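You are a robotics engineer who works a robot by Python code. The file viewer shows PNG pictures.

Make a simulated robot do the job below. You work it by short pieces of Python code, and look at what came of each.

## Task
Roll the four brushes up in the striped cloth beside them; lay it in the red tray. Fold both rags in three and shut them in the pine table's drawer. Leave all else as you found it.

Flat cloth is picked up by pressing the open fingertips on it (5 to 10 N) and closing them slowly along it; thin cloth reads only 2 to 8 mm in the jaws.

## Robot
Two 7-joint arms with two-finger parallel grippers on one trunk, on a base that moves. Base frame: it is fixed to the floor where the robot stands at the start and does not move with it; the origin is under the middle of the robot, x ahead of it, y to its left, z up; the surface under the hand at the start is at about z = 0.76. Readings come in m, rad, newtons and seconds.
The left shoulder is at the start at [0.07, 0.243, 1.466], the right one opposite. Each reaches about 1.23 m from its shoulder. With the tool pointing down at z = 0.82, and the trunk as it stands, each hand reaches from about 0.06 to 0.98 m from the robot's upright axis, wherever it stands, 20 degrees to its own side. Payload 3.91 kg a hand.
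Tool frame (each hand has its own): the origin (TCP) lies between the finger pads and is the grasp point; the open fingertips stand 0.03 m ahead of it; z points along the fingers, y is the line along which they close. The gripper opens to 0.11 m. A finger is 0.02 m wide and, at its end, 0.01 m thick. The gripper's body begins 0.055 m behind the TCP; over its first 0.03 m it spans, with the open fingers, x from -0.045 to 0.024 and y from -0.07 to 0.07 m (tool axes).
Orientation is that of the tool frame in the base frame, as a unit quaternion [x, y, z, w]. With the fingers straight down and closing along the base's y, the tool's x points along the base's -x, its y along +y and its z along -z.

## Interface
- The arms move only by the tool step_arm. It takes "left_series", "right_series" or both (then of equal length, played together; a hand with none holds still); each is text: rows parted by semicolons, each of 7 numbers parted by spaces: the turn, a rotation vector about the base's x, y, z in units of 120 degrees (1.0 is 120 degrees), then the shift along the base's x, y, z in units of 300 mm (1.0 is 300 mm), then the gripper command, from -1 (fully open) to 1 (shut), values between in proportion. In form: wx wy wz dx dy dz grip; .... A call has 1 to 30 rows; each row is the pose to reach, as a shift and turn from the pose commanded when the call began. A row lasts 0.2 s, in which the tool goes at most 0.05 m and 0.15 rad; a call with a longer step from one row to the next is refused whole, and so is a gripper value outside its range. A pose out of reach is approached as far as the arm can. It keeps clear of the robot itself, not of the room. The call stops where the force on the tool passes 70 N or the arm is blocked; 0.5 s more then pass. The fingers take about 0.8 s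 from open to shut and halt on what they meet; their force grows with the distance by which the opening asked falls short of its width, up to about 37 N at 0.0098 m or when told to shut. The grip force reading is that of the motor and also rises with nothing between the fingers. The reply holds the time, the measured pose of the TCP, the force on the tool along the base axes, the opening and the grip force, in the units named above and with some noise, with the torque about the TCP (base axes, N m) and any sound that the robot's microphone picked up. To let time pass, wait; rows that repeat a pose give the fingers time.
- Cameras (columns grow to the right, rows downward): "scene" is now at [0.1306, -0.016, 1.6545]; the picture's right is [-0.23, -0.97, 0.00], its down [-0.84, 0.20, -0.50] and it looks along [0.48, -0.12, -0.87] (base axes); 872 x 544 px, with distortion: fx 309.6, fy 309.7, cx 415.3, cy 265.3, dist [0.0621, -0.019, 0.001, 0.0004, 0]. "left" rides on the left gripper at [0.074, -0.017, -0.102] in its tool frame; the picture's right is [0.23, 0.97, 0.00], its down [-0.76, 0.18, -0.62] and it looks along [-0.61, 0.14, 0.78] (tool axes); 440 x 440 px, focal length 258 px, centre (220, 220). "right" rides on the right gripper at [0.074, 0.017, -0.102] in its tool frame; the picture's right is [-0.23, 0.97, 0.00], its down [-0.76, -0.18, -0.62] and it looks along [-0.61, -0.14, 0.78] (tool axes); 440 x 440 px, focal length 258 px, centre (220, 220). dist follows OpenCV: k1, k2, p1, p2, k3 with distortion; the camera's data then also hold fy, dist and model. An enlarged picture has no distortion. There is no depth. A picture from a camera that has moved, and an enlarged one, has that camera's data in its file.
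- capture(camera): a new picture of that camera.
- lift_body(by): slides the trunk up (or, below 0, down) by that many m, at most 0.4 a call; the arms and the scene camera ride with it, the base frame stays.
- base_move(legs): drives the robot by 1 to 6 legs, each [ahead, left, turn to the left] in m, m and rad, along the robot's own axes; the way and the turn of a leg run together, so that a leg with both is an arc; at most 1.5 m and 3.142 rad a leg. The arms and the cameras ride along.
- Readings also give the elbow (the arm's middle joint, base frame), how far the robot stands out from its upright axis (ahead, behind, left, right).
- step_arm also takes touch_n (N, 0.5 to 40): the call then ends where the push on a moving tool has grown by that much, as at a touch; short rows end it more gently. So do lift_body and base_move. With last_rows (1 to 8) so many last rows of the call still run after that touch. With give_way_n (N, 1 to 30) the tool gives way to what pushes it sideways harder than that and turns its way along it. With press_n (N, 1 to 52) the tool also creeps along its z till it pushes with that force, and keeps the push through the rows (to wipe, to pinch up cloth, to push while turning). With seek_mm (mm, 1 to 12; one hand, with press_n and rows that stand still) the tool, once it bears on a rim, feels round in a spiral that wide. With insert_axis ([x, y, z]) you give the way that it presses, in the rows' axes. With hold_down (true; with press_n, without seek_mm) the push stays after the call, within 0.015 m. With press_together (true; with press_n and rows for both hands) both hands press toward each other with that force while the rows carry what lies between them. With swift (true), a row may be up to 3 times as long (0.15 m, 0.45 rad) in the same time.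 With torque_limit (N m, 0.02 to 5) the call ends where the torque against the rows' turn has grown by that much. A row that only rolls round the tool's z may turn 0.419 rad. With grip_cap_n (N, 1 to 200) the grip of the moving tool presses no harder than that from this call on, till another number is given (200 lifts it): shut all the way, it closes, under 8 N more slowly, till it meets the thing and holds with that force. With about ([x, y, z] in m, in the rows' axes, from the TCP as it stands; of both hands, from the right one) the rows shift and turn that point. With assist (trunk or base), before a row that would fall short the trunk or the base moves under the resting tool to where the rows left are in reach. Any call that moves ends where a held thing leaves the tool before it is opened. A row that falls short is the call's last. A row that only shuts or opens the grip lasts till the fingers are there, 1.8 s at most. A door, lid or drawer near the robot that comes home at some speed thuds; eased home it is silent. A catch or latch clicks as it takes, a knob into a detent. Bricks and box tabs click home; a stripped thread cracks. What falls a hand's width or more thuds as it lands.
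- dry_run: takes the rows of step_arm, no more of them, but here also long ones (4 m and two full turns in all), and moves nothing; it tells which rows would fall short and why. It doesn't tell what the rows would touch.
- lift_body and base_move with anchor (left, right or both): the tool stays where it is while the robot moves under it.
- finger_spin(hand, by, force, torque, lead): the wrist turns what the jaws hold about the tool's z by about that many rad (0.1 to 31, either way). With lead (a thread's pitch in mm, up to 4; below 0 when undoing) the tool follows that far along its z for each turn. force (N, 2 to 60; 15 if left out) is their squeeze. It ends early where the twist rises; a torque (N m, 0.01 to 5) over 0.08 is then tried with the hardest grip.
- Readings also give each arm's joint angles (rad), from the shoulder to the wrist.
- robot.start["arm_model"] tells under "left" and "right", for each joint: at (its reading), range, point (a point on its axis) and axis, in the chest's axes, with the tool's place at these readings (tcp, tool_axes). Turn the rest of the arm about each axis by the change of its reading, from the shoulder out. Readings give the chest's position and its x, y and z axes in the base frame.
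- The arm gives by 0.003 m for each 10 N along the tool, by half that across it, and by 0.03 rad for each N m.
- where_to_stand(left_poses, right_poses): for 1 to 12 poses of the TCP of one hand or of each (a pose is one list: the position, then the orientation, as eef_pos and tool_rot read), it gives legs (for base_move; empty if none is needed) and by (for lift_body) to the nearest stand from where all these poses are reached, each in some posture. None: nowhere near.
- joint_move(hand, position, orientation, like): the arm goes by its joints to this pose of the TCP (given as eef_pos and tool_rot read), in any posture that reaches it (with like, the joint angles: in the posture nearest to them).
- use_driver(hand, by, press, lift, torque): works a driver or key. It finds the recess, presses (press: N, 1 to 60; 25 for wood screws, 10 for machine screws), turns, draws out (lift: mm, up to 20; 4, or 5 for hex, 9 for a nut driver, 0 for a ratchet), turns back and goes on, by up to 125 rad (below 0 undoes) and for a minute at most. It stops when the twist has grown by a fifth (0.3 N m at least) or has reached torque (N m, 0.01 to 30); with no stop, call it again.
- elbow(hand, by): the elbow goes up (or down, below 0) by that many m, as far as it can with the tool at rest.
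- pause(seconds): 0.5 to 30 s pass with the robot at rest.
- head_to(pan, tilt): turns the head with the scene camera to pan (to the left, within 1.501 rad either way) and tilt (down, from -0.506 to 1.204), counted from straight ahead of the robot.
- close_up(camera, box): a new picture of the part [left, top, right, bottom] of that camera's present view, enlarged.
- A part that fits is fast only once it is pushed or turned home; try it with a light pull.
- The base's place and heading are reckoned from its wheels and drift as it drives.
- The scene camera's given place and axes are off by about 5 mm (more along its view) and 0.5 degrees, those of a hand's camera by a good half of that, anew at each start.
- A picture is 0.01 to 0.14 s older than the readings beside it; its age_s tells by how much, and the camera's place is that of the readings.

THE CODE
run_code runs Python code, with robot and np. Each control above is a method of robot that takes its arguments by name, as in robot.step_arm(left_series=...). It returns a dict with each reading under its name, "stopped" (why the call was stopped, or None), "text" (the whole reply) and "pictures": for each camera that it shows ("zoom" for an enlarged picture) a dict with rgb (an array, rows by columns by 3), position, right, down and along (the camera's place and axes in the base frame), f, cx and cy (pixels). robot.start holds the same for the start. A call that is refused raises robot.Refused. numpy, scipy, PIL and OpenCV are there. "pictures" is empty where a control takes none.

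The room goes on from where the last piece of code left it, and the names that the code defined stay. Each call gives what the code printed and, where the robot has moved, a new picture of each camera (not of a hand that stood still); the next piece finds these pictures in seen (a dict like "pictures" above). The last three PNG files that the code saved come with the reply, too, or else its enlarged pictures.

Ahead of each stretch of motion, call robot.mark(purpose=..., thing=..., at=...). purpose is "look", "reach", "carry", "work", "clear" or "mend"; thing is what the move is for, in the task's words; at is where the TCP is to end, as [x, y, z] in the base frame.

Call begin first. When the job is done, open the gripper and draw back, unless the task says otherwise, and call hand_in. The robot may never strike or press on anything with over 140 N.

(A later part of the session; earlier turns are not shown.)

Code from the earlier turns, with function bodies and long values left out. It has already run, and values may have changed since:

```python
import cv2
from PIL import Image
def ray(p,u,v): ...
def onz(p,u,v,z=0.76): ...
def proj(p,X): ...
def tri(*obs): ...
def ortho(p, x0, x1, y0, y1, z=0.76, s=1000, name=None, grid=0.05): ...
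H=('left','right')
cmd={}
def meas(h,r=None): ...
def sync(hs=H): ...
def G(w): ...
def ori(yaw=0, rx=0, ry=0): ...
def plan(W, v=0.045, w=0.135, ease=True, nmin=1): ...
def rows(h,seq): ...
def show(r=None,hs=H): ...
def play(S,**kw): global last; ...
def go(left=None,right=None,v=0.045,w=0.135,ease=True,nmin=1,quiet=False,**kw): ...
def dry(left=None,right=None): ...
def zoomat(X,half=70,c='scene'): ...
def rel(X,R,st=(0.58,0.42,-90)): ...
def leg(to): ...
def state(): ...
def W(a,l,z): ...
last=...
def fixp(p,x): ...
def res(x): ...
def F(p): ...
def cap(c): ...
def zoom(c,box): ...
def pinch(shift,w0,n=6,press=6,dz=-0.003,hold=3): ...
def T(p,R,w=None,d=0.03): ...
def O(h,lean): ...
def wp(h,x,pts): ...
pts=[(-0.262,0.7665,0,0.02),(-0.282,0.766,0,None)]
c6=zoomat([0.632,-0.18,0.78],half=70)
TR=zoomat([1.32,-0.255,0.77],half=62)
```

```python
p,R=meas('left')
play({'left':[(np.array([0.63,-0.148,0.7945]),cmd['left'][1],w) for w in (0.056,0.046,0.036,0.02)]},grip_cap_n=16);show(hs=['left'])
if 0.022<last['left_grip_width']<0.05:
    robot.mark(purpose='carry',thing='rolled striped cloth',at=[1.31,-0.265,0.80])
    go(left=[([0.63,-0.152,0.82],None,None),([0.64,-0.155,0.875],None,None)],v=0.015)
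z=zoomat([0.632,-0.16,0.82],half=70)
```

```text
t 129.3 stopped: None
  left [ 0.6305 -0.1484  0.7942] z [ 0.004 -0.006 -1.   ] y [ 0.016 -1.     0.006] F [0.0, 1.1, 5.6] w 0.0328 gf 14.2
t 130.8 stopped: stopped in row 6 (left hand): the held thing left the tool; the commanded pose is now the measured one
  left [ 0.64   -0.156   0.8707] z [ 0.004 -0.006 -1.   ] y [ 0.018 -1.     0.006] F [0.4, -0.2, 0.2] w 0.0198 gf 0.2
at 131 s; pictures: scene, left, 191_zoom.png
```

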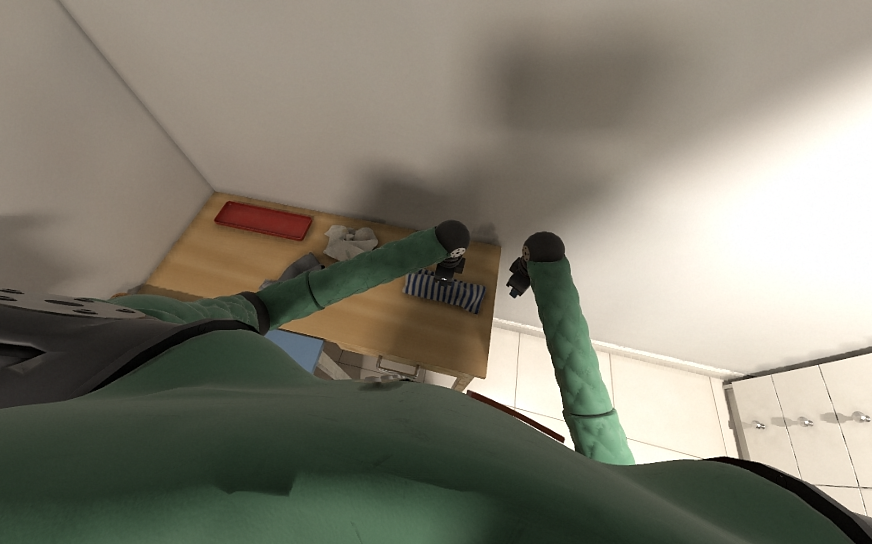

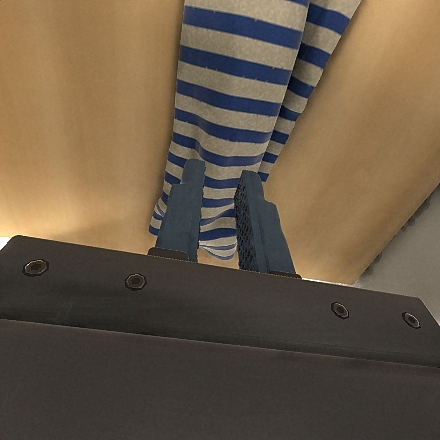

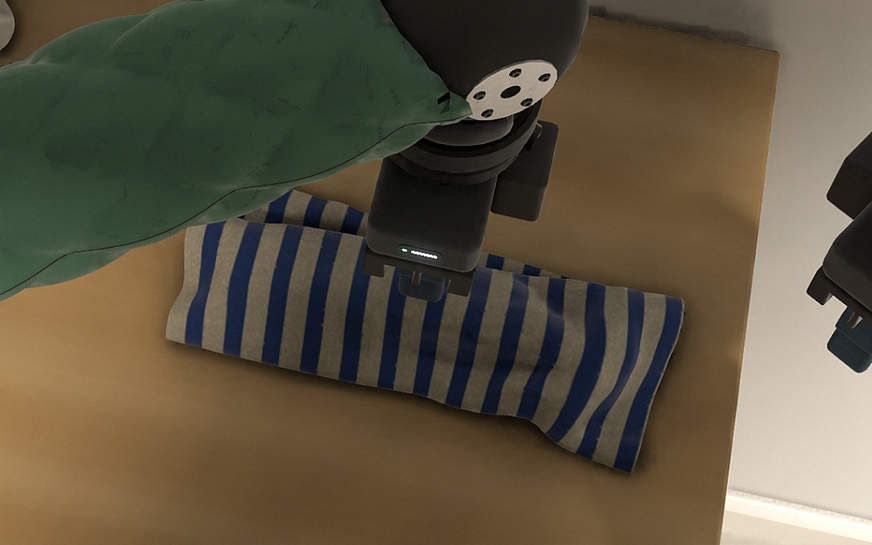

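```python
print(last['text'])
c7=zoomat([0.632,-0.15,0.775],half=60)
ortho(c7,0.47,0.79,-0.26,-0.06,z=0.772,s=2500,name='o1.png',grid=0.02)
b6=zoom('left',[120,0,400,280]);a6=zoom('right',[210,120,410,320])
Image.fromarray(np.hstack([a6['rgb'],b6['rgb']])).save('o2.png');Image.fromarray(c7['rgb']).save('o3.png')
```

```text
time_s: 130.8
left_eef_pos: [0.64, -0.156, 0.8707]
left_tool_rot: [1.0, 0.009, 0.002, 0.003]
left_contact_force: [0.4, -0.2, 0.2]
left_torque: [0.03, 0.06, 0.0]
left_grip_width: 0.0198
left_grasp_force: 0.2
left_joint angles: [0.33, 0.456, -0.927, 1.951, 0.534, -1.756, -0.565]
left_elbow: [1.043, 0.14, 1.002]
right_eef_pos: [0.4299, -0.18, 0.8673]
right_tool_rot: [0.26, 0.966, -0.002, -0.002]
right_contact_force: [0.1, 0.0, 0.0]
right_torque: [0.0, 0.01, 0.0]
right_grip_width: 0.0283
right_grasp_force: 0.0
right_joint angles: [0.014, 0.246, -0.353, 1.97, 0.241, -1.883, -0.593]
right_elbow: [0.225, 0.267, 0.939]
left joints allow a turn about the tool's z of: [3.316, -2.618]
trunk travel left (down, up): [-0.911, 0.029]
robot x, y, heading: [0.587, 0.3854, -1.552]
stands out: [0.62, 0.27, 0.55, 0.44]
chest position: [0.5861, 0.3765, 1.4658]
chest axes: [[0.0162, -0.9999, -0.0058], [0.9999, 0.0162, -0.0002], [0.0003, -0.0058, 1.0]]
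head pan, tilt: [0.251, 1.042]
stops so far: 1
stopped in row 6 (left hand): the held thing left the tool; the commanded pose is now the measured one
at 131 s; pictures: o1.png, o2.png, o3.png
```

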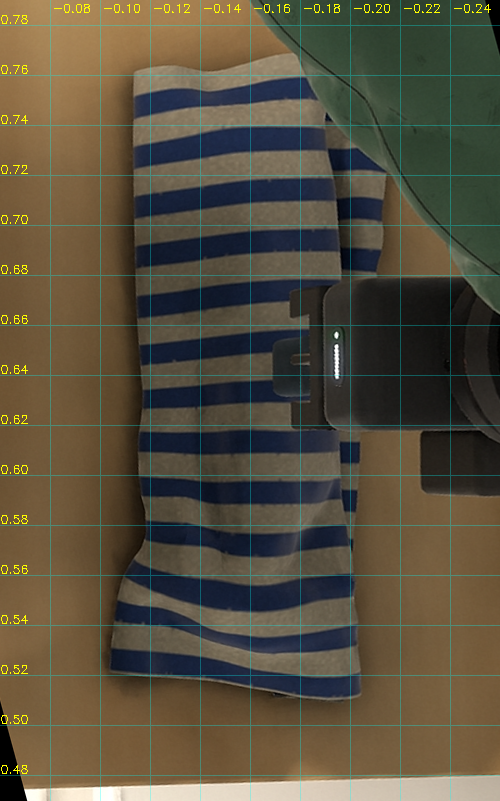

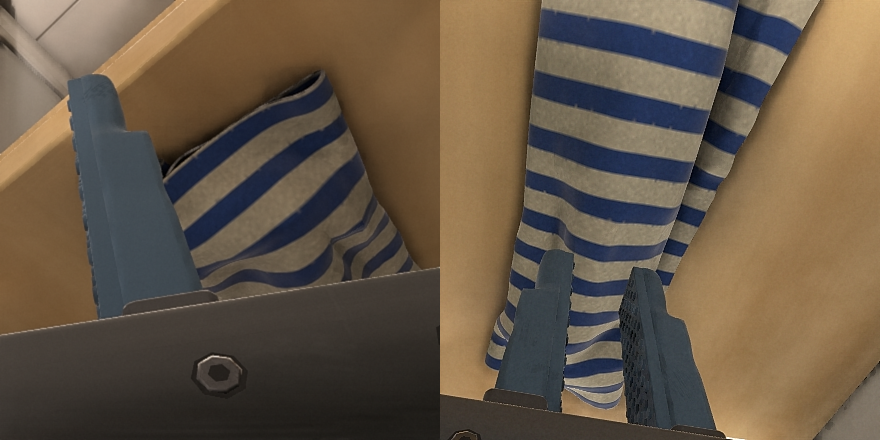

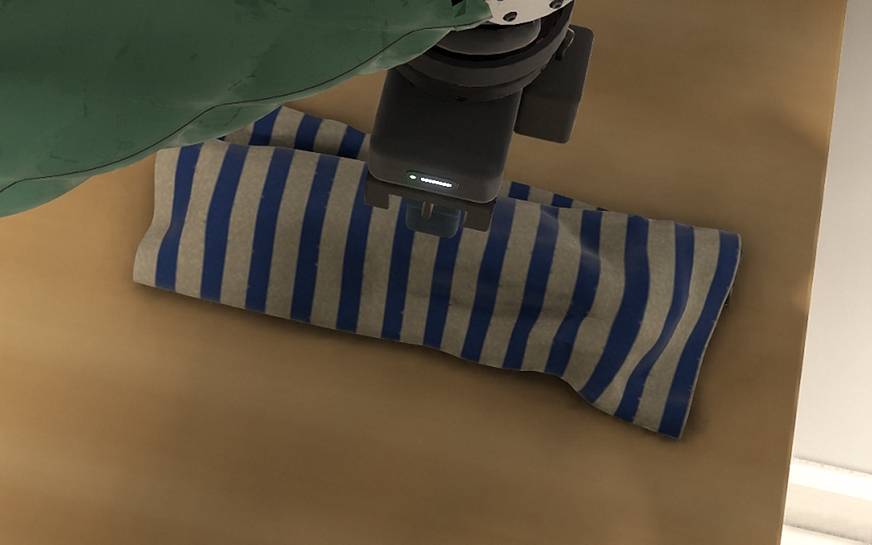

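```python
def feat(im):
    f=im.astype(np.float32); return (f[...,2]-f[...,0])/(f.sum(2)+10)
def hmap(P,Q,x0,x1,y0,y1,zs,s=1000,win=(15,5),ft=feat):
    best=None
    C=[]
    for z in zs:
        A=ft(ortho(P,x0,x1,y0,y1,z=z,s=s,grid=0));B=ft(ortho(Q,x0,x1,y0,y1,z=z,s=s,grid=0))
        k=(win[1],win[0]); m=lambda I:cv2.blur(I,k)
        ma,mb=m(A),m(B); C.append((m(A*B)-ma*mb)/np.sqrt(np.maximum(m(A*A)-ma*ma,1e-6)*np.maximum(m(B*B)-mb*mb,1e-6)))
    C=np.array(C); return np.array(zs)[C.argmax(0)],C.max(0)
Lz=zoom('left',[80,0,400,320]);Rz=zoom('right',[200,100,440,340])
zs=np.arange(0.762,0.80,0.001)
x0,x1,y0,y1=0.50,0.74,-0.23,-0.09
for nm,Q in (('L',Lz),('R',Rz)):
    Hh,Cc=hmap(c7,Q,x0,x1,y0,y1,zs,win=(21,3))
    print(nm,'y:',' '.join('%4d'%round(-1000*(y1-j/1000)) for j in range(10,135,5)))
    for i in range(20,235,15):
        print('%.3f'%(x1-i/1000),' '.join('%4d'%round((Hh[i,j]-0.76)*1000) if Cc[i,j]>0.8 else '   .' for j in range(10,135,5)))
Image.fromarray(np.hstack([ortho(Q,x0,x1+0.03,y0,y1,z=0.772,s=2200,grid=0.02) for Q in (c7,Lz,Rz)])).save('o1.png')
```

```text
L y:  100  105  110  115  120  125  130  135  140  145  150  155  160  165  170  175  180  185  190  195  200  205  210  215  220
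0.720    .    .    .    .    .    .    .    .    .    2    9    2   20   19   21   26   21   21    .    .    4    2    2    .    .
0.705    .    .    .    6    6   12   12   19   22   26   28   30   29   28   28   28   26   24    .    .    5    3    6    3    .
0.690    .    .    .    6   11   14   18   20   24   28   31   31   31   31   30   29   27   25   18    .    8    6    7    9    .
0.675    .    .    .    .   10   14   16   21   26   31   33   34   34   31    .    .    .    .    .    .    .    .    .    .    .
0.660    .    .    .    .    8   12   14   20   26   31   33   35   34   35   35    .    .   29    .    .    .    .    .    .    .
0.645    .    .    .    .    7   11   13   15   22   32   35   37    .    .    .    .    .    .    .    .    .    .    .    .    .
0.630    .    .    .    .    7   12   14   15   17    .   35   37    .    .    .    .    .    .    .    .    .    .    .    .    .
0.615    .    .    .    .   10   13   14    .    .    .    .   38   38   36   33   31    .    .    .    .    .    2    .    .    .
0.600    .    .    .    .   12   14   16    .    .    .    .   37   37   35   32   30    .    .    .    .    .    .    .    .    .
0.585    .    .    .    .   15    .    .    .    .    .    .   38   37    3    2   26    .    .    .    .    .    .    .    .    .
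0.570    .    .    .   12   19    .    .    .    .    .    .    .    6    4    3   21   20   19    .    .    .    .    .    .    .
0.555    .    .    3    .    .    .    .    .    .    .    .    .   33    6    3   27   25   24   23    .    .    .    .    .    .
0.540    .    .    2    6    .    .    .    .    .    .    .    .    8    .    .    .    .   26   24   22    .    .    .    .    .
0.525    .    .    6    8    .    .    .    .    .    .    .    .    .    .    .    .   40    .    .   21   17    .    .    .    .
0.510    .    .    5    .    .   23    .    .   23   23   23   34   32   10   12   15   17   19   20    2   17    .    .    .    .
R y:  100  105  110  115  120  125  130  135  140  145  150  155  160  165  170  175  180  185  190  195  200  205  210  215  220
0.720    .    .    .    .    .    .    .    .    .    .    .    .    .    .    .    .    .    .    .    .    .    .    .    .    .
0.705    .    .    .    .    .    .    .    .    .    .    .    .    .    .    .    .    .    .    .    .    .    .    .    .    .
0.690    .    .    .    .    .    .    .    .    .    .    .    .    .    .    .    .    .    .    .    .    .    .    .    .    .
0.675    .    .    .    .    .    .    .    .    .    .    .    .    .    .    .    .    .    .    .    .    .    .    .    .    .
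0.660    .    .    .    .    .    .    .    .    .    .    .    .    .    .    .    .    .    .    .    .    .    .    .    .    .
0.645    .    .    .    .    .    .    .    .    .    .    .    .    .    .    .    .    .    .    .    .    .    .    .    .    .
0.630    .    .    .    .   13    2    3    4    .    .    .    .    .    .    .    .    .    .    .    .    .    .    .    .    .
0.615    .    .    .    .   14   16   18   19    9    .    4    6    6    5    .    .    .    .    .    .    .    .    .    .    .
0.600    .    .    .    .   28   31   33    .   26   19   22   24   24   22   19   14    9    5    4    .    .    .    .    .    .
0.585    .    .    .    .    .    .    .    .    .    .    .    .    .    .   15   11    8   20    .    6    .    .    .    .    .
0.570    .    .    .   15    .    .    2    3    6   37   40   40   39   16   15   13   22    .    8    .    .    .    .    .    .
0.555    .    .    5    .    .    .    .   30   32   34   35   35   35    7    8    7    7    7    7    .    .    .    .    .    .
0.540    .    .    4    7    7    7    .    .    .    .    .    .    .    .    .   29   29   29    .    .    .    .    .    .    .
0.525    .    .    .   28   28   28    3    2    3    4    .    .    .    .    .    .    .    .    .    .    .    .    .    .    .
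0.510    .    .    3    3    2    6    2    2    2    2    3    5    7    9   12   17    .    .    .    .    .    .    .    .    .
at 131 s; pictures: o1.png
```

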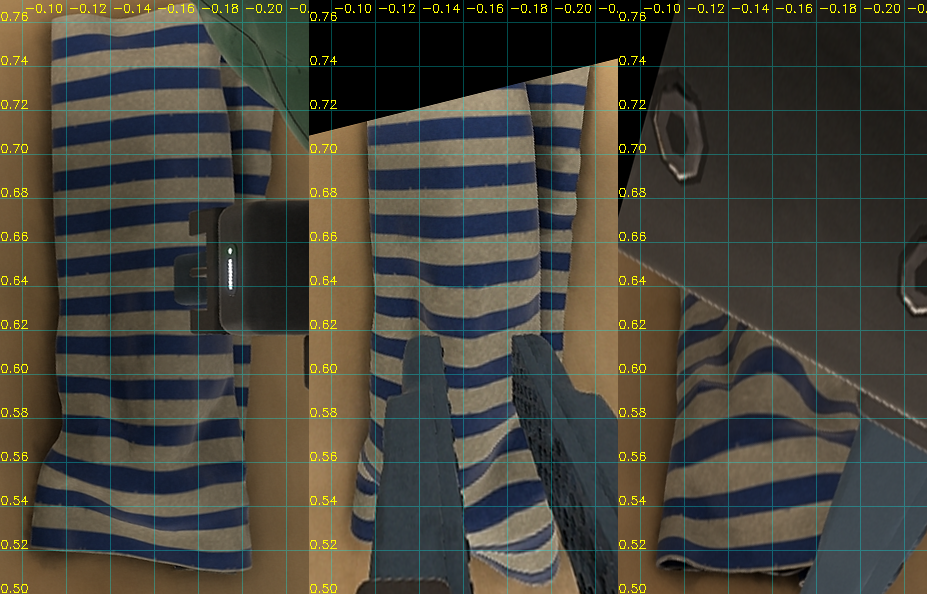

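```python
robot.mark(purpose='mend',thing='rolled striped cloth',at=[0.702,-0.1535,0.792])
cmd['left'][2]=0.02
go(left=[([0.685,-0.154,0.86],ori(181),0.07),([0.702,-0.1535,0.835],None,0.085),([0.702,-0.1535,0.806],None,None)],
   right=[([0.51,-0.165,0.865],ori(-10),0.07),([0.572,-0.157,0.84],ori(1),0.085),([0.572,-0.157,0.812],None,None)],v=0.03,grip_cap_n=200)
go(left=[([0.702,-0.1535,0.794],None,None)],right=[([0.572,-0.157,0.795],None,None)],v=0.005,ease=False,touch_n=3)
z=zoomat([0.632,-0.16,0.78],half=65)
```

```text
t 133.3 stopped: None
  left [ 0.7009 -0.1534  0.8065] z [-0.002 -0.002 -1.   ] y [ 0.018 -1.     0.002] F [0.4, -0.2, 0.3] w 0.0853 gf 0.1
  right [ 0.5713 -0.1565  0.8093] z [-0.004 -0.008 -1.   ] y [-0.016  1.    -0.008] F [0.3, 0.0, 0.1] w 0.0843 gf 0.0
t 134.5 stopped: None
  left [ 0.7015 -0.1526  0.7939] z [-0.002 -0.    -1.   ] y [ 0.018 -1.    -0.   ] F [0.6, -0.4, 0.3] w 0.0853 gf 0.0
  right [ 0.5711 -0.1569  0.7928] z [-0.004 -0.008 -1.   ] y [-0.016  1.    -0.008] F [0.2, 0.4, 0.8] w 0.0843 gf 0.0
at 135 s; pictures: scene, right, left, 202_zoom.png
```

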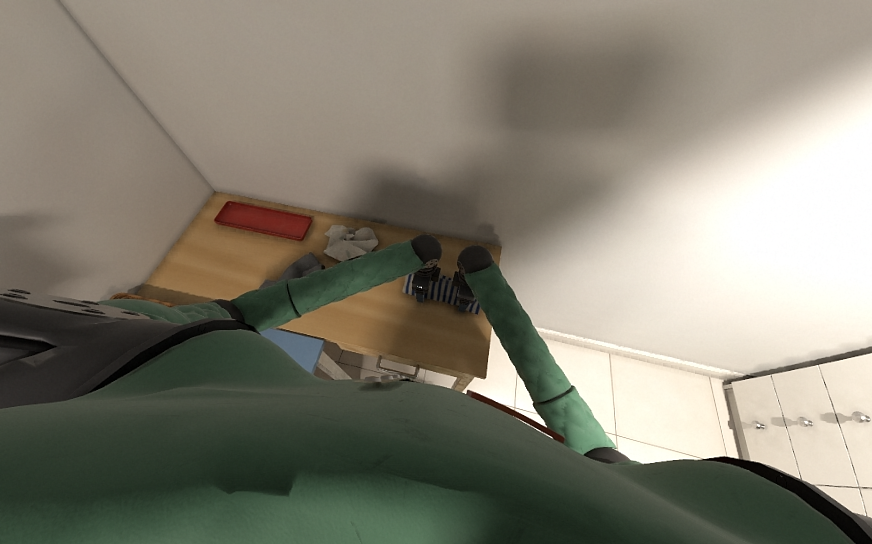

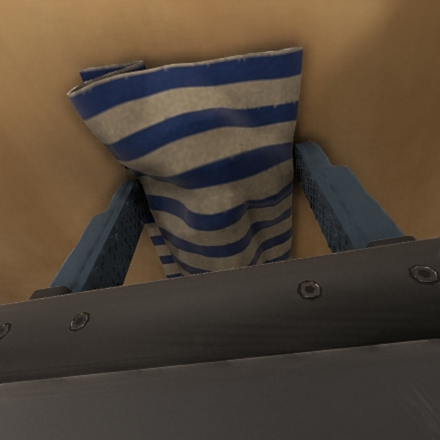

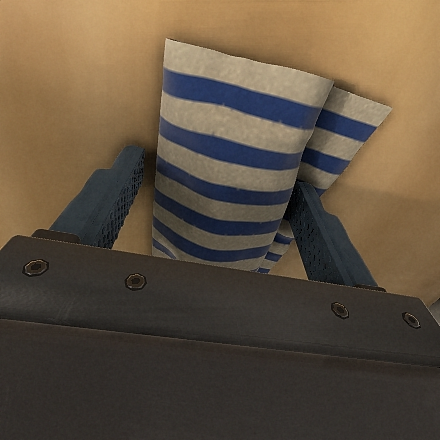

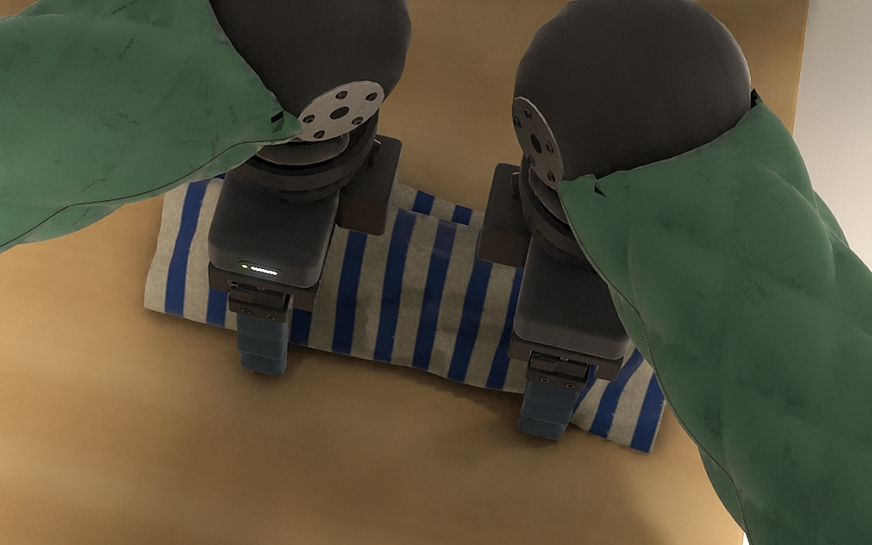

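```python
S={}
for h in H:
    p,R,_=cmd[h]; p=p+np.array([0,0,-0.002])
    S[h]=[(p,R,0.085)]*2+[(p+np.array([0,-0.026,0])*k,R,0.085+0.022*k) for k in np.linspace(0,1,7)[1:]]
play(S,press_n=4);show()
z=zoomat([0.632,-0.17,0.78],half=65)
```

```text
t 136.5 stopped: None
  left [ 0.701  -0.1791  0.7909] z [-0.004 -0.008 -1.   ] y [ 0.018 -1.     0.008] F [0.4, 1.3, 3.9] w 0.1075 gf 0.0
  right [ 0.5713 -0.1826  0.7914] z [-0.004 -0.014 -1.   ] y [-0.016  1.    -0.014] F [0.1, 1.4, 4.0] w 0.1072 gf 0.1
at 137 s; pictures: scene, right, left, 206_zoom.png
```

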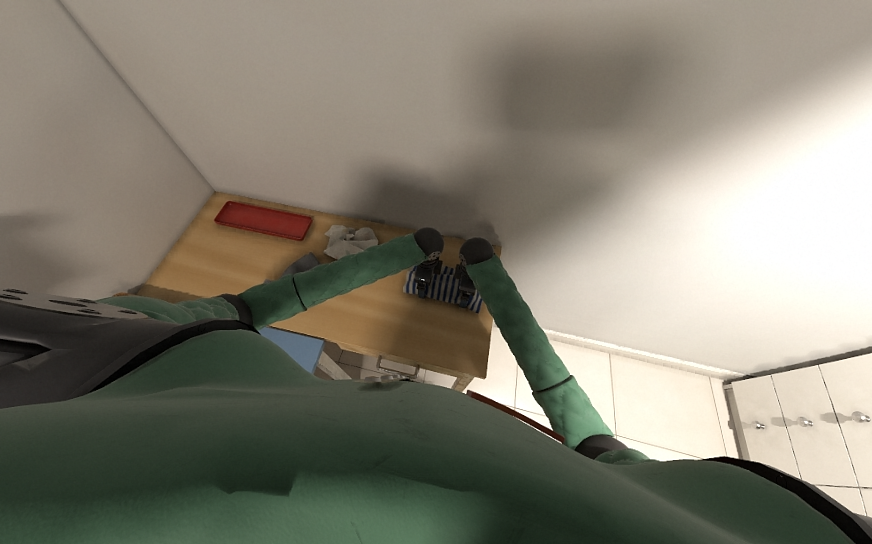

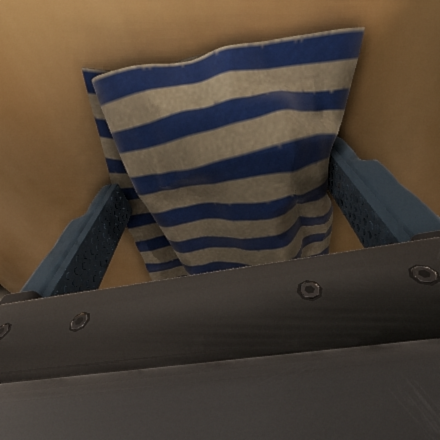

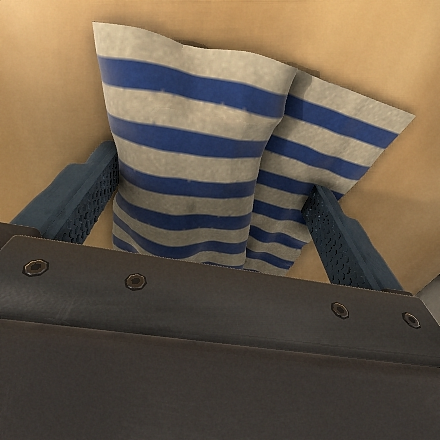

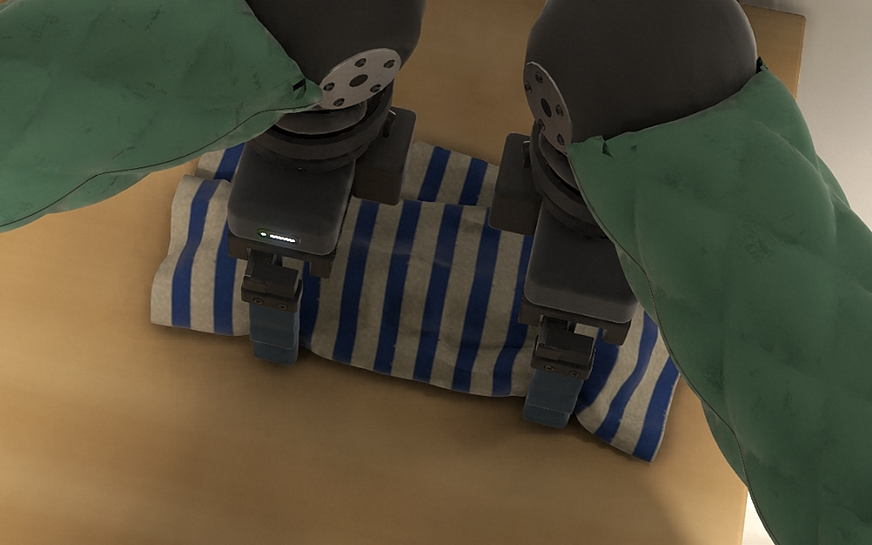

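```python
S={}
for h,d in (('left',0.017),('right',0.021)):
    p,R,_=cmd[h]
    S[h]=[(p+np.array([0,-d,0])*k,R,0.11) for k in np.linspace(0,1,5)[1:]]
play(S,press_n=4);show()
z=zoomat([0.632,-0.18,0.78],half=65)
```

```text
t 137.7 stopped: None
  left [ 0.7008 -0.1964  0.7912] z [ 0.    -0.004 -1.   ] y [ 0.018 -1.     0.004] F [0.4, 0.9, 4.1] w 0.11 gf 0.1
  right [ 0.5719 -0.2043  0.7916] z [-0.006 -0.01  -1.   ] y [-0.016  1.    -0.01 ] F [-0.4, 1.7, 4.3] w 0.11 gf 0.0
at 138 s; pictures: scene, right, left, 210_zoom.png
```

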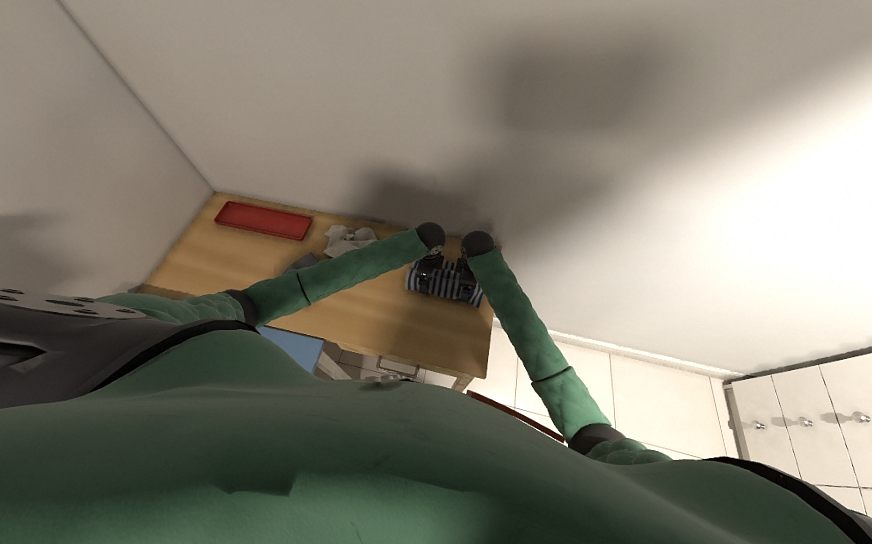

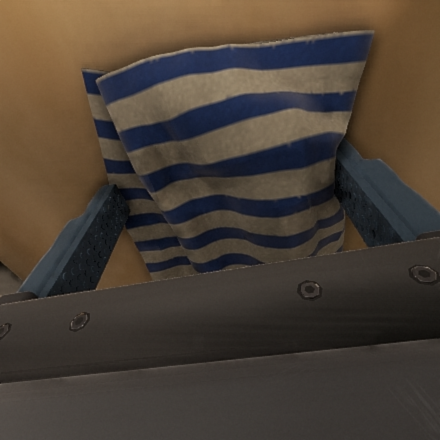

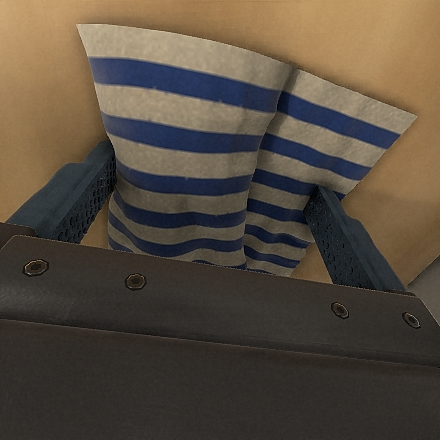

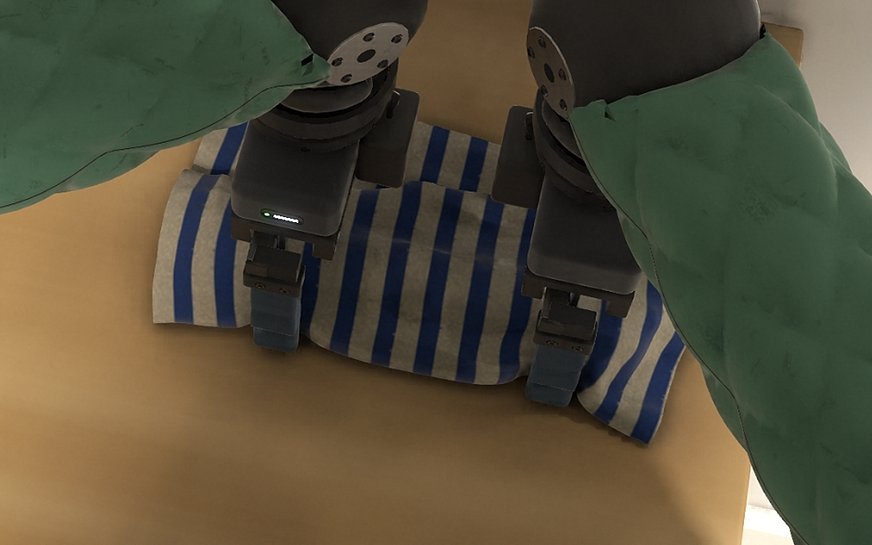

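```python
for h in H: cmd[h][2]=0.11
go(left=[([0.701,-0.193,0.81],None,None),([0.702,-0.20,0.84],None,0.10),([0.708,-0.243,0.84],None,0.008),([0.708,-0.244,0.797],None,None)],
   right=[([0.572,-0.20,0.81],None,None),([0.57,-0.205,0.84],None,0.10),([0.56,-0.246,0.84],None,0.008),([0.56,-0.247,0.797],None,None)],v=0.025)
z=zoomat([0.632,-0.19,0.78],half=65)
ortho(z,0.47,0.79,-0.30,-0.08,z=0.770,s=2500,name='o1.png',grid=0.02);
```

```text
t 140.1 stopped: None
  left [ 0.7081 -0.2437  0.7955] z [-0.004 -0.002 -1.   ] y [ 0.018 -1.     0.002] F [0.4, -0.2, 0.3] w 0.0075 gf 0.0
  right [ 0.5594 -0.2464  0.7958] z [-0.006 -0.006 -1.   ] y [-0.016  1.    -0.006] F [-0.1, 0.0, 0.3] w 0.0085 gf 0.1
at 140 s; pictures: scene, right, left, o1.png
```

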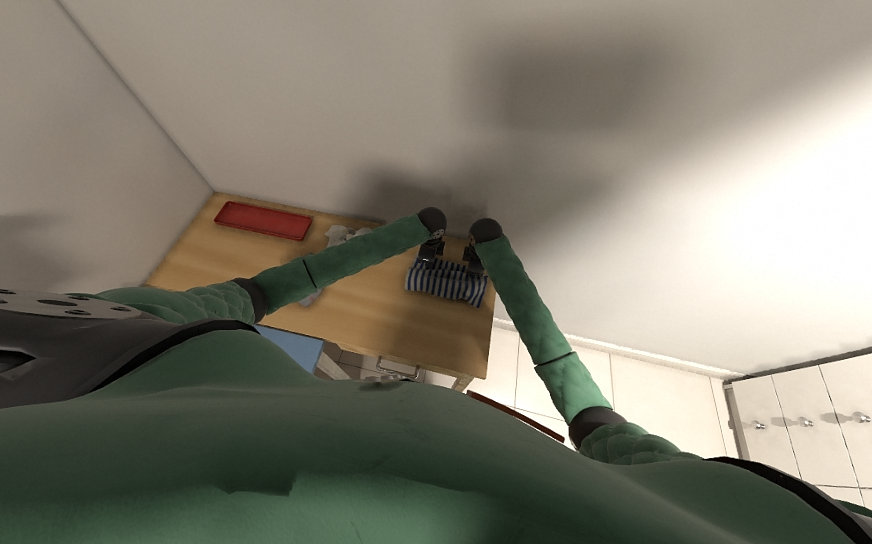

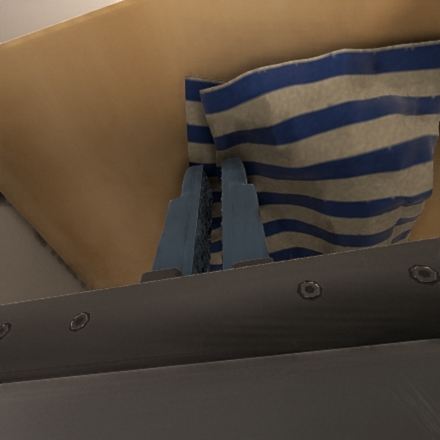

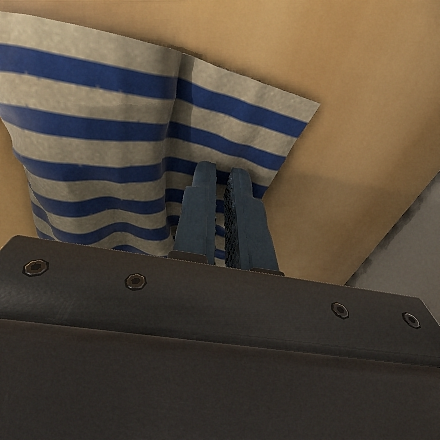

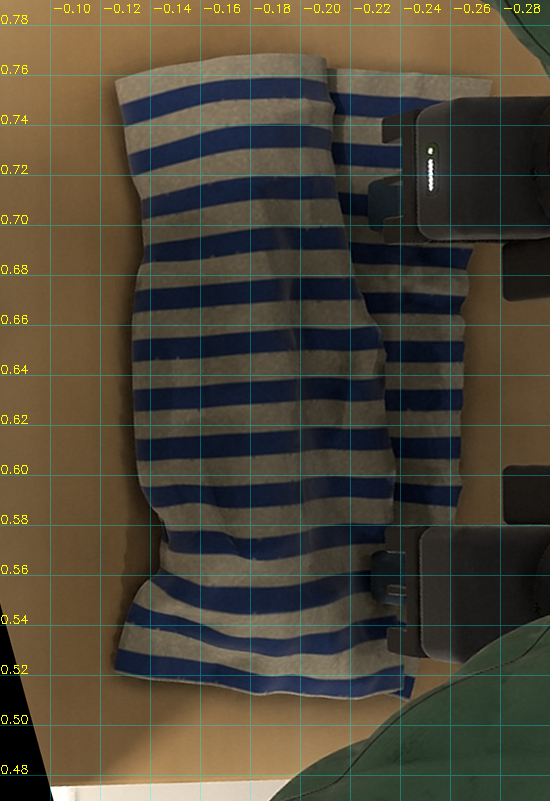

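```python
go(right=[([0.568,-0.256,0.80],None,None),([0.576,-0.260,0.7955],None,None)],v=0.012,quiet=True)
S={}
for h,d in (('left',0.030),('right',0.036)):
    p,R,w=cmd[h]; p=p+np.array([0,0,-0.004])
    S[h]=[(p,R,w)]*2+[(p+np.array([0,-d,0])*k,R,w) for k in np.linspace(0,1,7)[1:]]
play(S,press_n=4);show();state()
z=zoomat([0.632,-0.20,0.78],half=65)
ortho(z,0.47,0.79,-0.32,-0.10,z=0.770,s=2500,name='o1.png',grid=0.02);
```

```text
t 143.0 stopped: None
  left [ 0.7082 -0.2738  0.7915] z [-0.004 -0.    -1.   ] y [ 0.018 -1.    -0.   ] F [0.9, 0.3, 1.6] w 0.0075 gf 0.0
  right [ 0.5749 -0.2956  0.7926] z [ 0.002  0.    -1.   ] y [-0.016  1.    -0.   ] F [-0.2, 1.4, 4.9] w 0.0083 gf 0.2
  robot x, y, heading [0.587, 0.3854, -1.552]
  left_elbow [1.048, 0.099, 1.023]
  right_elbow [0.285, 0.12, 0.963]
  stands out [0.74, 0.27, 0.56, 0.39]
  trunk travel left (down, up) [-0.911, 0.029]
at 143 s; pictures: scene, right, left, o1.png
```

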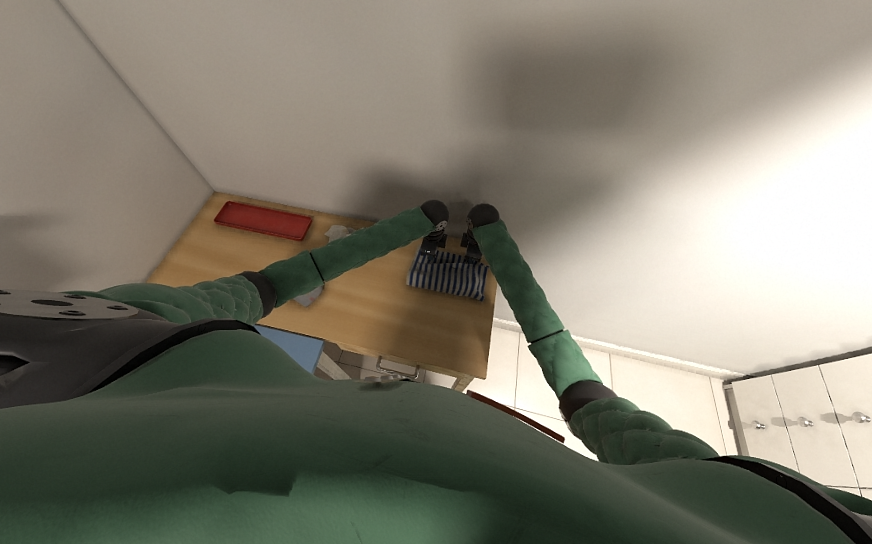

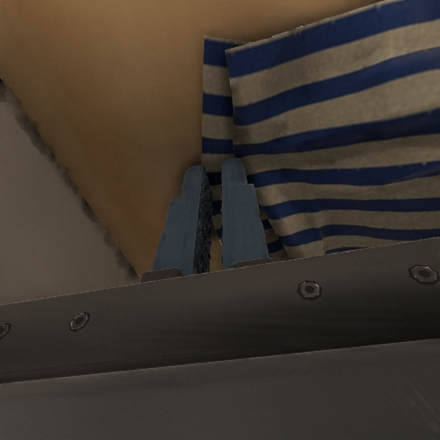

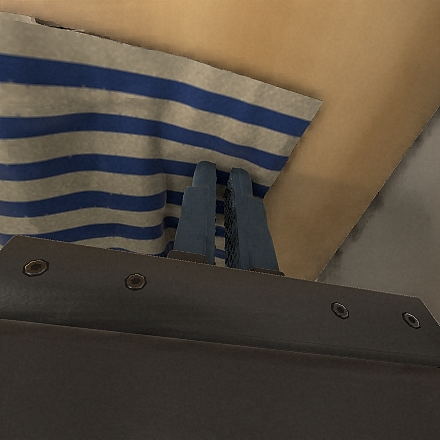

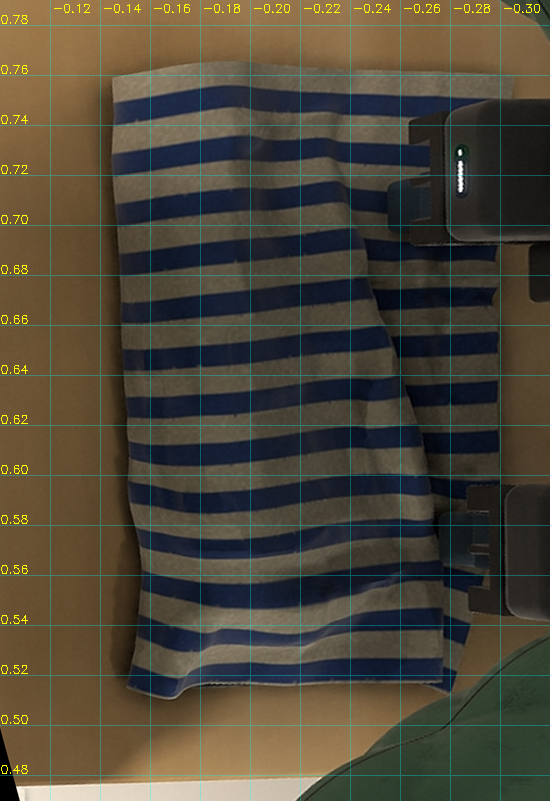

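```python
c8=zoomat([0.632,-0.20,0.775],half=60);Lz=cap('left');Rz=cap('right')
zs=np.arange(0.761,0.797,0.001)
x0,x1,y0,y1=0.50,0.77,-0.29,-0.13
for nm,Q in (('L',Lz),('R',Rz)):
    Hh,Cc=hmap(c8,Q,x0,x1,y0,y1,zs,win=(21,3))
    print(nm,'y:   ',' '.join('%3d'%round(-1000*(y1-j/1000)) for j in range(15,155,5)))
    for i in range(20,265,15):
        if (Cc[i,15:155]>0.8).mean()>0.25: print('%.3f   '%(x1-i/1000),' '.join('%3d'%round((Hh[i,j]-0.76)*1000) if Cc[i,j]>0.8 else '  .' for j in range(15,155,5)))
Image.fromarray(c8['rgb']).save('o1.png')
```

```text
L y:    145 150 155 160 165 170 175 180 185 190 195 200 205 210 215 220 225 230 235 240 245 250 255 260 265 270 275 280
0.750      .   .   .   .   .   .   .   .  27  26  22  19  15  12  11   9   8   7   6   3   2   3   4   3   2   2   3   4
0.735      .   .   .   .   .   .   .   .  31  28  23  18  13  11   9   8   8   8  36   3   3   3   3   2   2   2   .   .
0.720      .   .   .   .   .   .   .   .  31  28  22  17  13  11  10  11  37  36  35  33   3   2   1   1   1   .   .   .
0.705      .   .   .   .   .   .   .  33  31  28  22  17  14  13  13  15  16  37  35  33   4   2   1   .   .   .   .   .
0.690      .   .   3   2   1   .  33  33  32  29  26  22  18  17  16  17  17  18  35  34   .  23   .   .   .   .   .  23
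0.675      .   .   6   6   4   3   1   .   .   .  27  25  23  20  19  18  18  19  20  19   .   .   .   .   .   .   .   3
0.660      .   .  13  13  12  11  10   7   4   1   .   .   .   .   .   .   .   .   .   .   .   .   .   .   .   .   .   .
0.645      .   .   .   .   .   .  10   9   8   4   1   .   .   .   .   .   1   1   .   .   .   .   .   .   4   4   .   .
R y:    145 150 155 160 165 170 175 180 185 190 195 200 205 210 215 220 225 230 235 240 245 250 255 260 265 270 275 280
0.630      .   .   .   .   .   .  19  19  18  17  15  12   9   6   3   1   .   .   .   .   .   .   1   1   1   7   .   .
0.615      .   .   .   .   .   .   .  16  15  14  11   9   6   4   2  22  19  17  16  16  18  18  19  20  22  25   .   .
0.600      .   .   .   .   .   .   .   .  11  12  35   9   7   5   3   1  20  18  16  14  13  12  11  12  14   .   .   .
0.585      .   .   .   .   .   .   .   9   9   7   6  32  30  28  27  25  23  20  17  15  35  35   9   .   .   .   .   .
0.570      .   .   .   .   .   .   .   .   .   .   .  31  30  28  27   .   .  16  14  12  11   8   6   3   3   1   1   .
0.555      .   .   .   .   .   .   .   .   .   .   .  26  26  25  23  21  18  16  15  13  10  37   5  33   3   3   2   1
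0.540      .   .   .   .   .   .   .   .   .   .   .   .   .   .   .   .   .   .   .   .   1   1   1   1   2   3   3   2
at 143 s; pictures: o1.png
```

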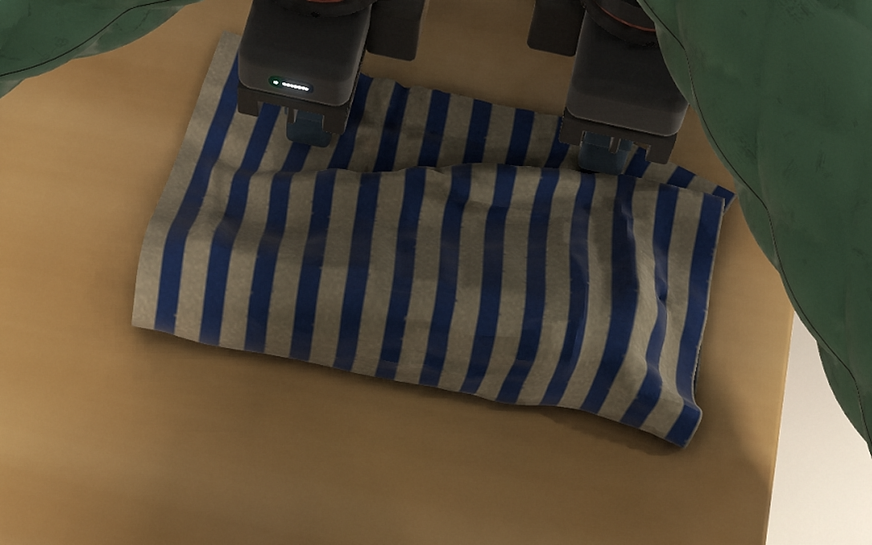

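```python
robot.mark(purpose='reach',thing='rolled striped cloth',at=[0.655,-0.181,0.792])
W_=[([0.706,-0.268,0.825],None,0.02),([0.685,-0.20,0.84],ori(184),0.075),([0.655,-0.181,0.83],ori(185),0.076),([0.655,-0.181,0.80],None,None)]
dry(left=W_)
go(left=W_,v=0.025)
if not last['stopped']: go(left=[([0.655,-0.181,0.7935],None,None)],v=0.004,ease=False,touch_n=3)
show();state()
z=zoomat([0.632,-0.20,0.78],half=65)
```

```text
5 rows: every row is in reach
t 145.3 stopped: None
  left [ 0.6551 -0.1811  0.7987] z [ 0.006 -0.002 -1.   ] y [ 0.086 -0.996  0.002] F [0.4, -0.4, 0.1] w 0.0755 gf 0.0
t 146.1 stopped: None
  left [ 0.655  -0.1812  0.7924] z [ 0.006 -0.002 -1.   ] y [ 0.086 -0.996  0.002] F [0.6, -0.1, 0.4] w 0.0755 gf 0.2
t 146.1 stopped: None
  left [ 0.655  -0.1812  0.7924] z [ 0.006 -0.002 -1.   ] y [ 0.086 -0.996  0.002] F [0.6, -0.1, 0.4] w 0.0755 gf 0.2
  right [ 0.5748 -0.2955  0.7926] z [ 0.002 -0.002 -1.   ] y [-0.016  1.    -0.002] F [0.1, 0.9, 4.4] w 0.0083 gf 0.9
  robot x, y, heading [0.587, 0.3854, -1.552]
  left_elbow [1.04, 0.143, 0.999]
  right_elbow [0.285, 0.12, 0.963]
  stands out [0.74, 0.27, 0.54, 0.39]
  trunk travel left (down, up) [-0.911, 0.029]
at 146 s; pictures: scene, left, 229_zoom.png
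```

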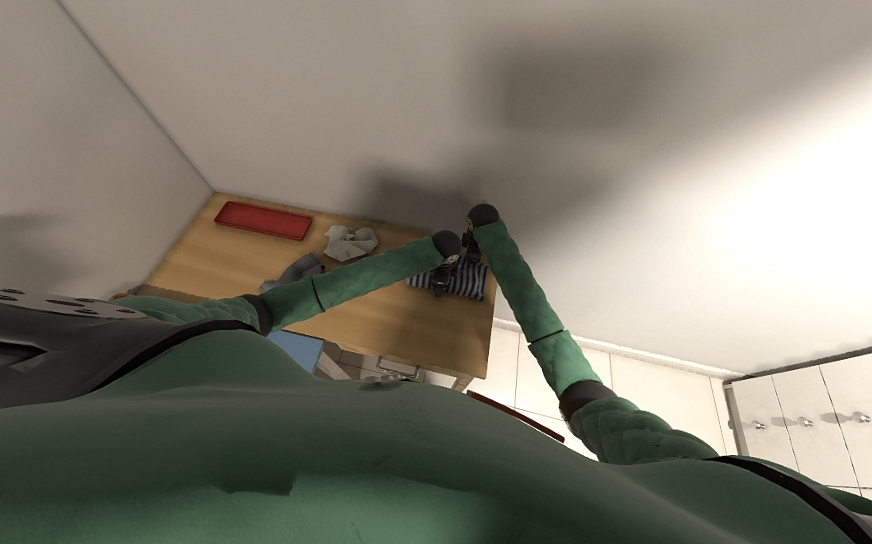

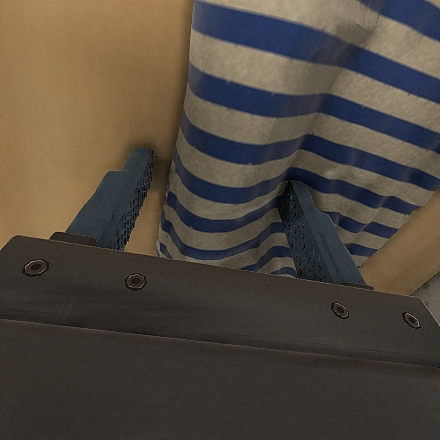

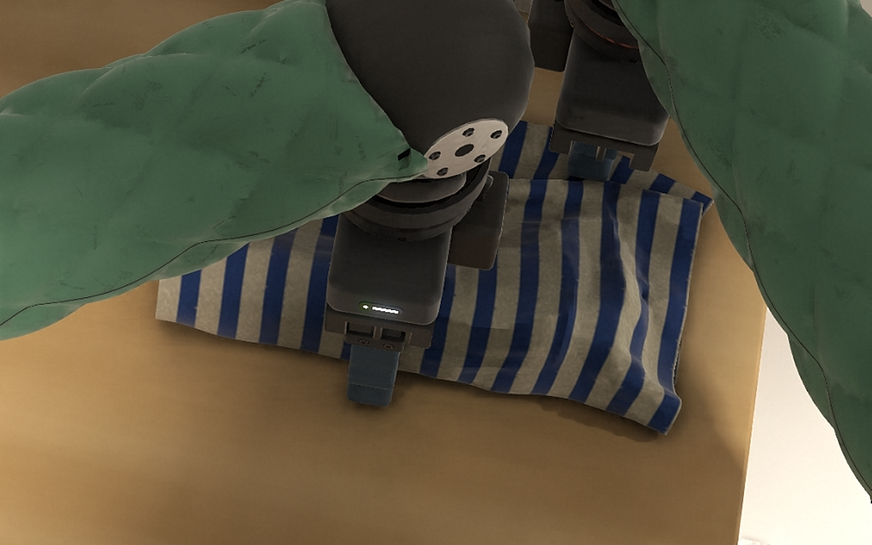

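```python
p=np.array([0.655,-0.181,0.7935]);R=cmd['left'][1]
play({'left':[(p+[0,-0.003,0],R,0.055),(p+[0,-0.004,0],R,0.03),(p+[0,-0.004,0],R,0.0),(p+[0,-0.004,0],R,0.0)]},grip_cap_n=10);show()
z=zoomat([0.632,-0.20,0.78],half=65)
```

```text
t 150.7 stopped: None
  left [ 0.6554 -0.1852  0.7925] z [ 0.  0. -1.] y [ 0.084 -0.996  0.   ] F [0.0, -0.5, 3.5] w 0.033 gf 8.6
  right [ 0.5749 -0.2954  0.7926] z [ 0.002 -0.002 -1.   ] y [-0.016  1.    -0.002] F [0.1, 0.9, 4.0] w 0.0083 gf 0.2
at 151 s; pictures: scene, left, 233_zoom.png
```

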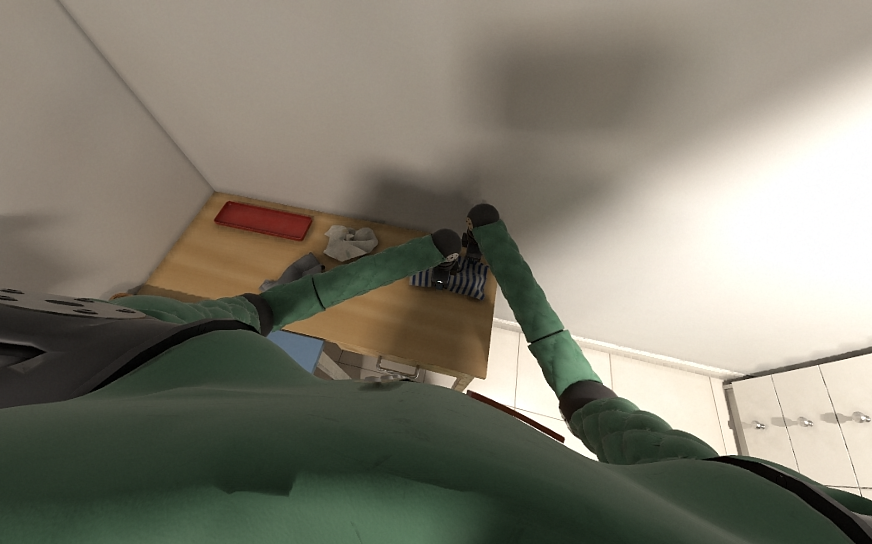

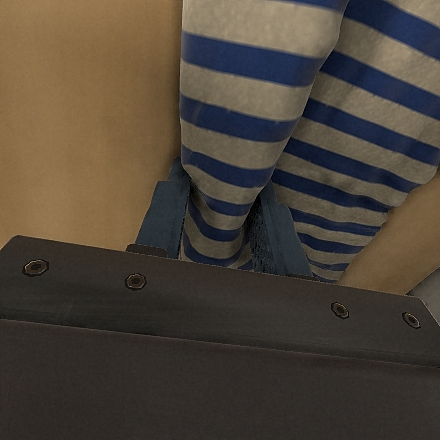

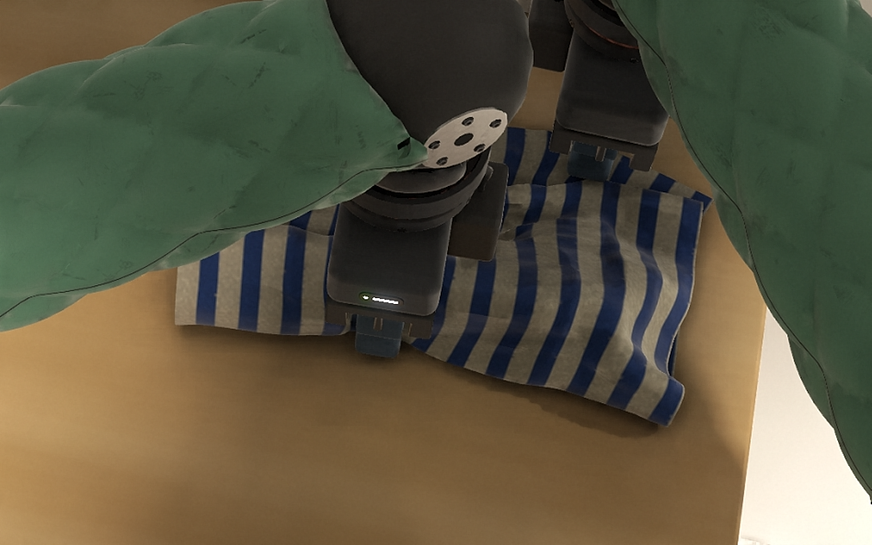

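```python
robot.mark(purpose='carry',thing='rolled striped cloth',at=[1.325,-0.262,0.80])
cmd['left'][2]=0.0
go(left=[([0.655,-0.178,0.797],None,0.0),([0.655,-0.157,0.798],None,None)],v=0.008)
z1=zoomat([0.632,-0.19,0.78],half=65)
if last['left_grip_width']>0.015 and not last['stopped']:
    go(left=[(None,None,None),([0.656,-0.16,0.83],ori(184),None),([0.66,-0.165,0.885],ori(182.5),None)],
       right=[([0.57,-0.29,0.81],None,None),([0.50,-0.27,0.85],ori(-8),0.02),([0.43,-0.20,0.87],ori(-30),0.03)],v=0.025)
z=zoomat([0.632,-0.17,0.82],half=70)
```

```text
t 152.0 stopped: None
  left [ 0.6556 -0.1569  0.7965] z [ 0.    -0.002 -1.   ] y [ 0.084 -0.996  0.002] F [-0.7, -2.0, -0.8] w 0.033 gf 9.1
t 153.8 stopped: stopped in row 7 (left hand): the held thing left the tool; the commanded pose is now the measured one
  left [ 0.6581 -0.1623  0.8562] z [ 0.002  0.004 -1.   ] y [ 0.056 -0.998 -0.004] F [0.4, -0.1, -0.2] w 0.0165 gf 0.0
  right [ 0.4599 -0.2384  0.8628] z [-0.003 -0.006 -1.   ] y [ 0.318  0.948 -0.006] F [-0.1, -0.2, -0.1] w 0.0272 gf 0.1
at 154 s; pictures: scene, right, left, 237_zoom.png, 240_zoom.png
```

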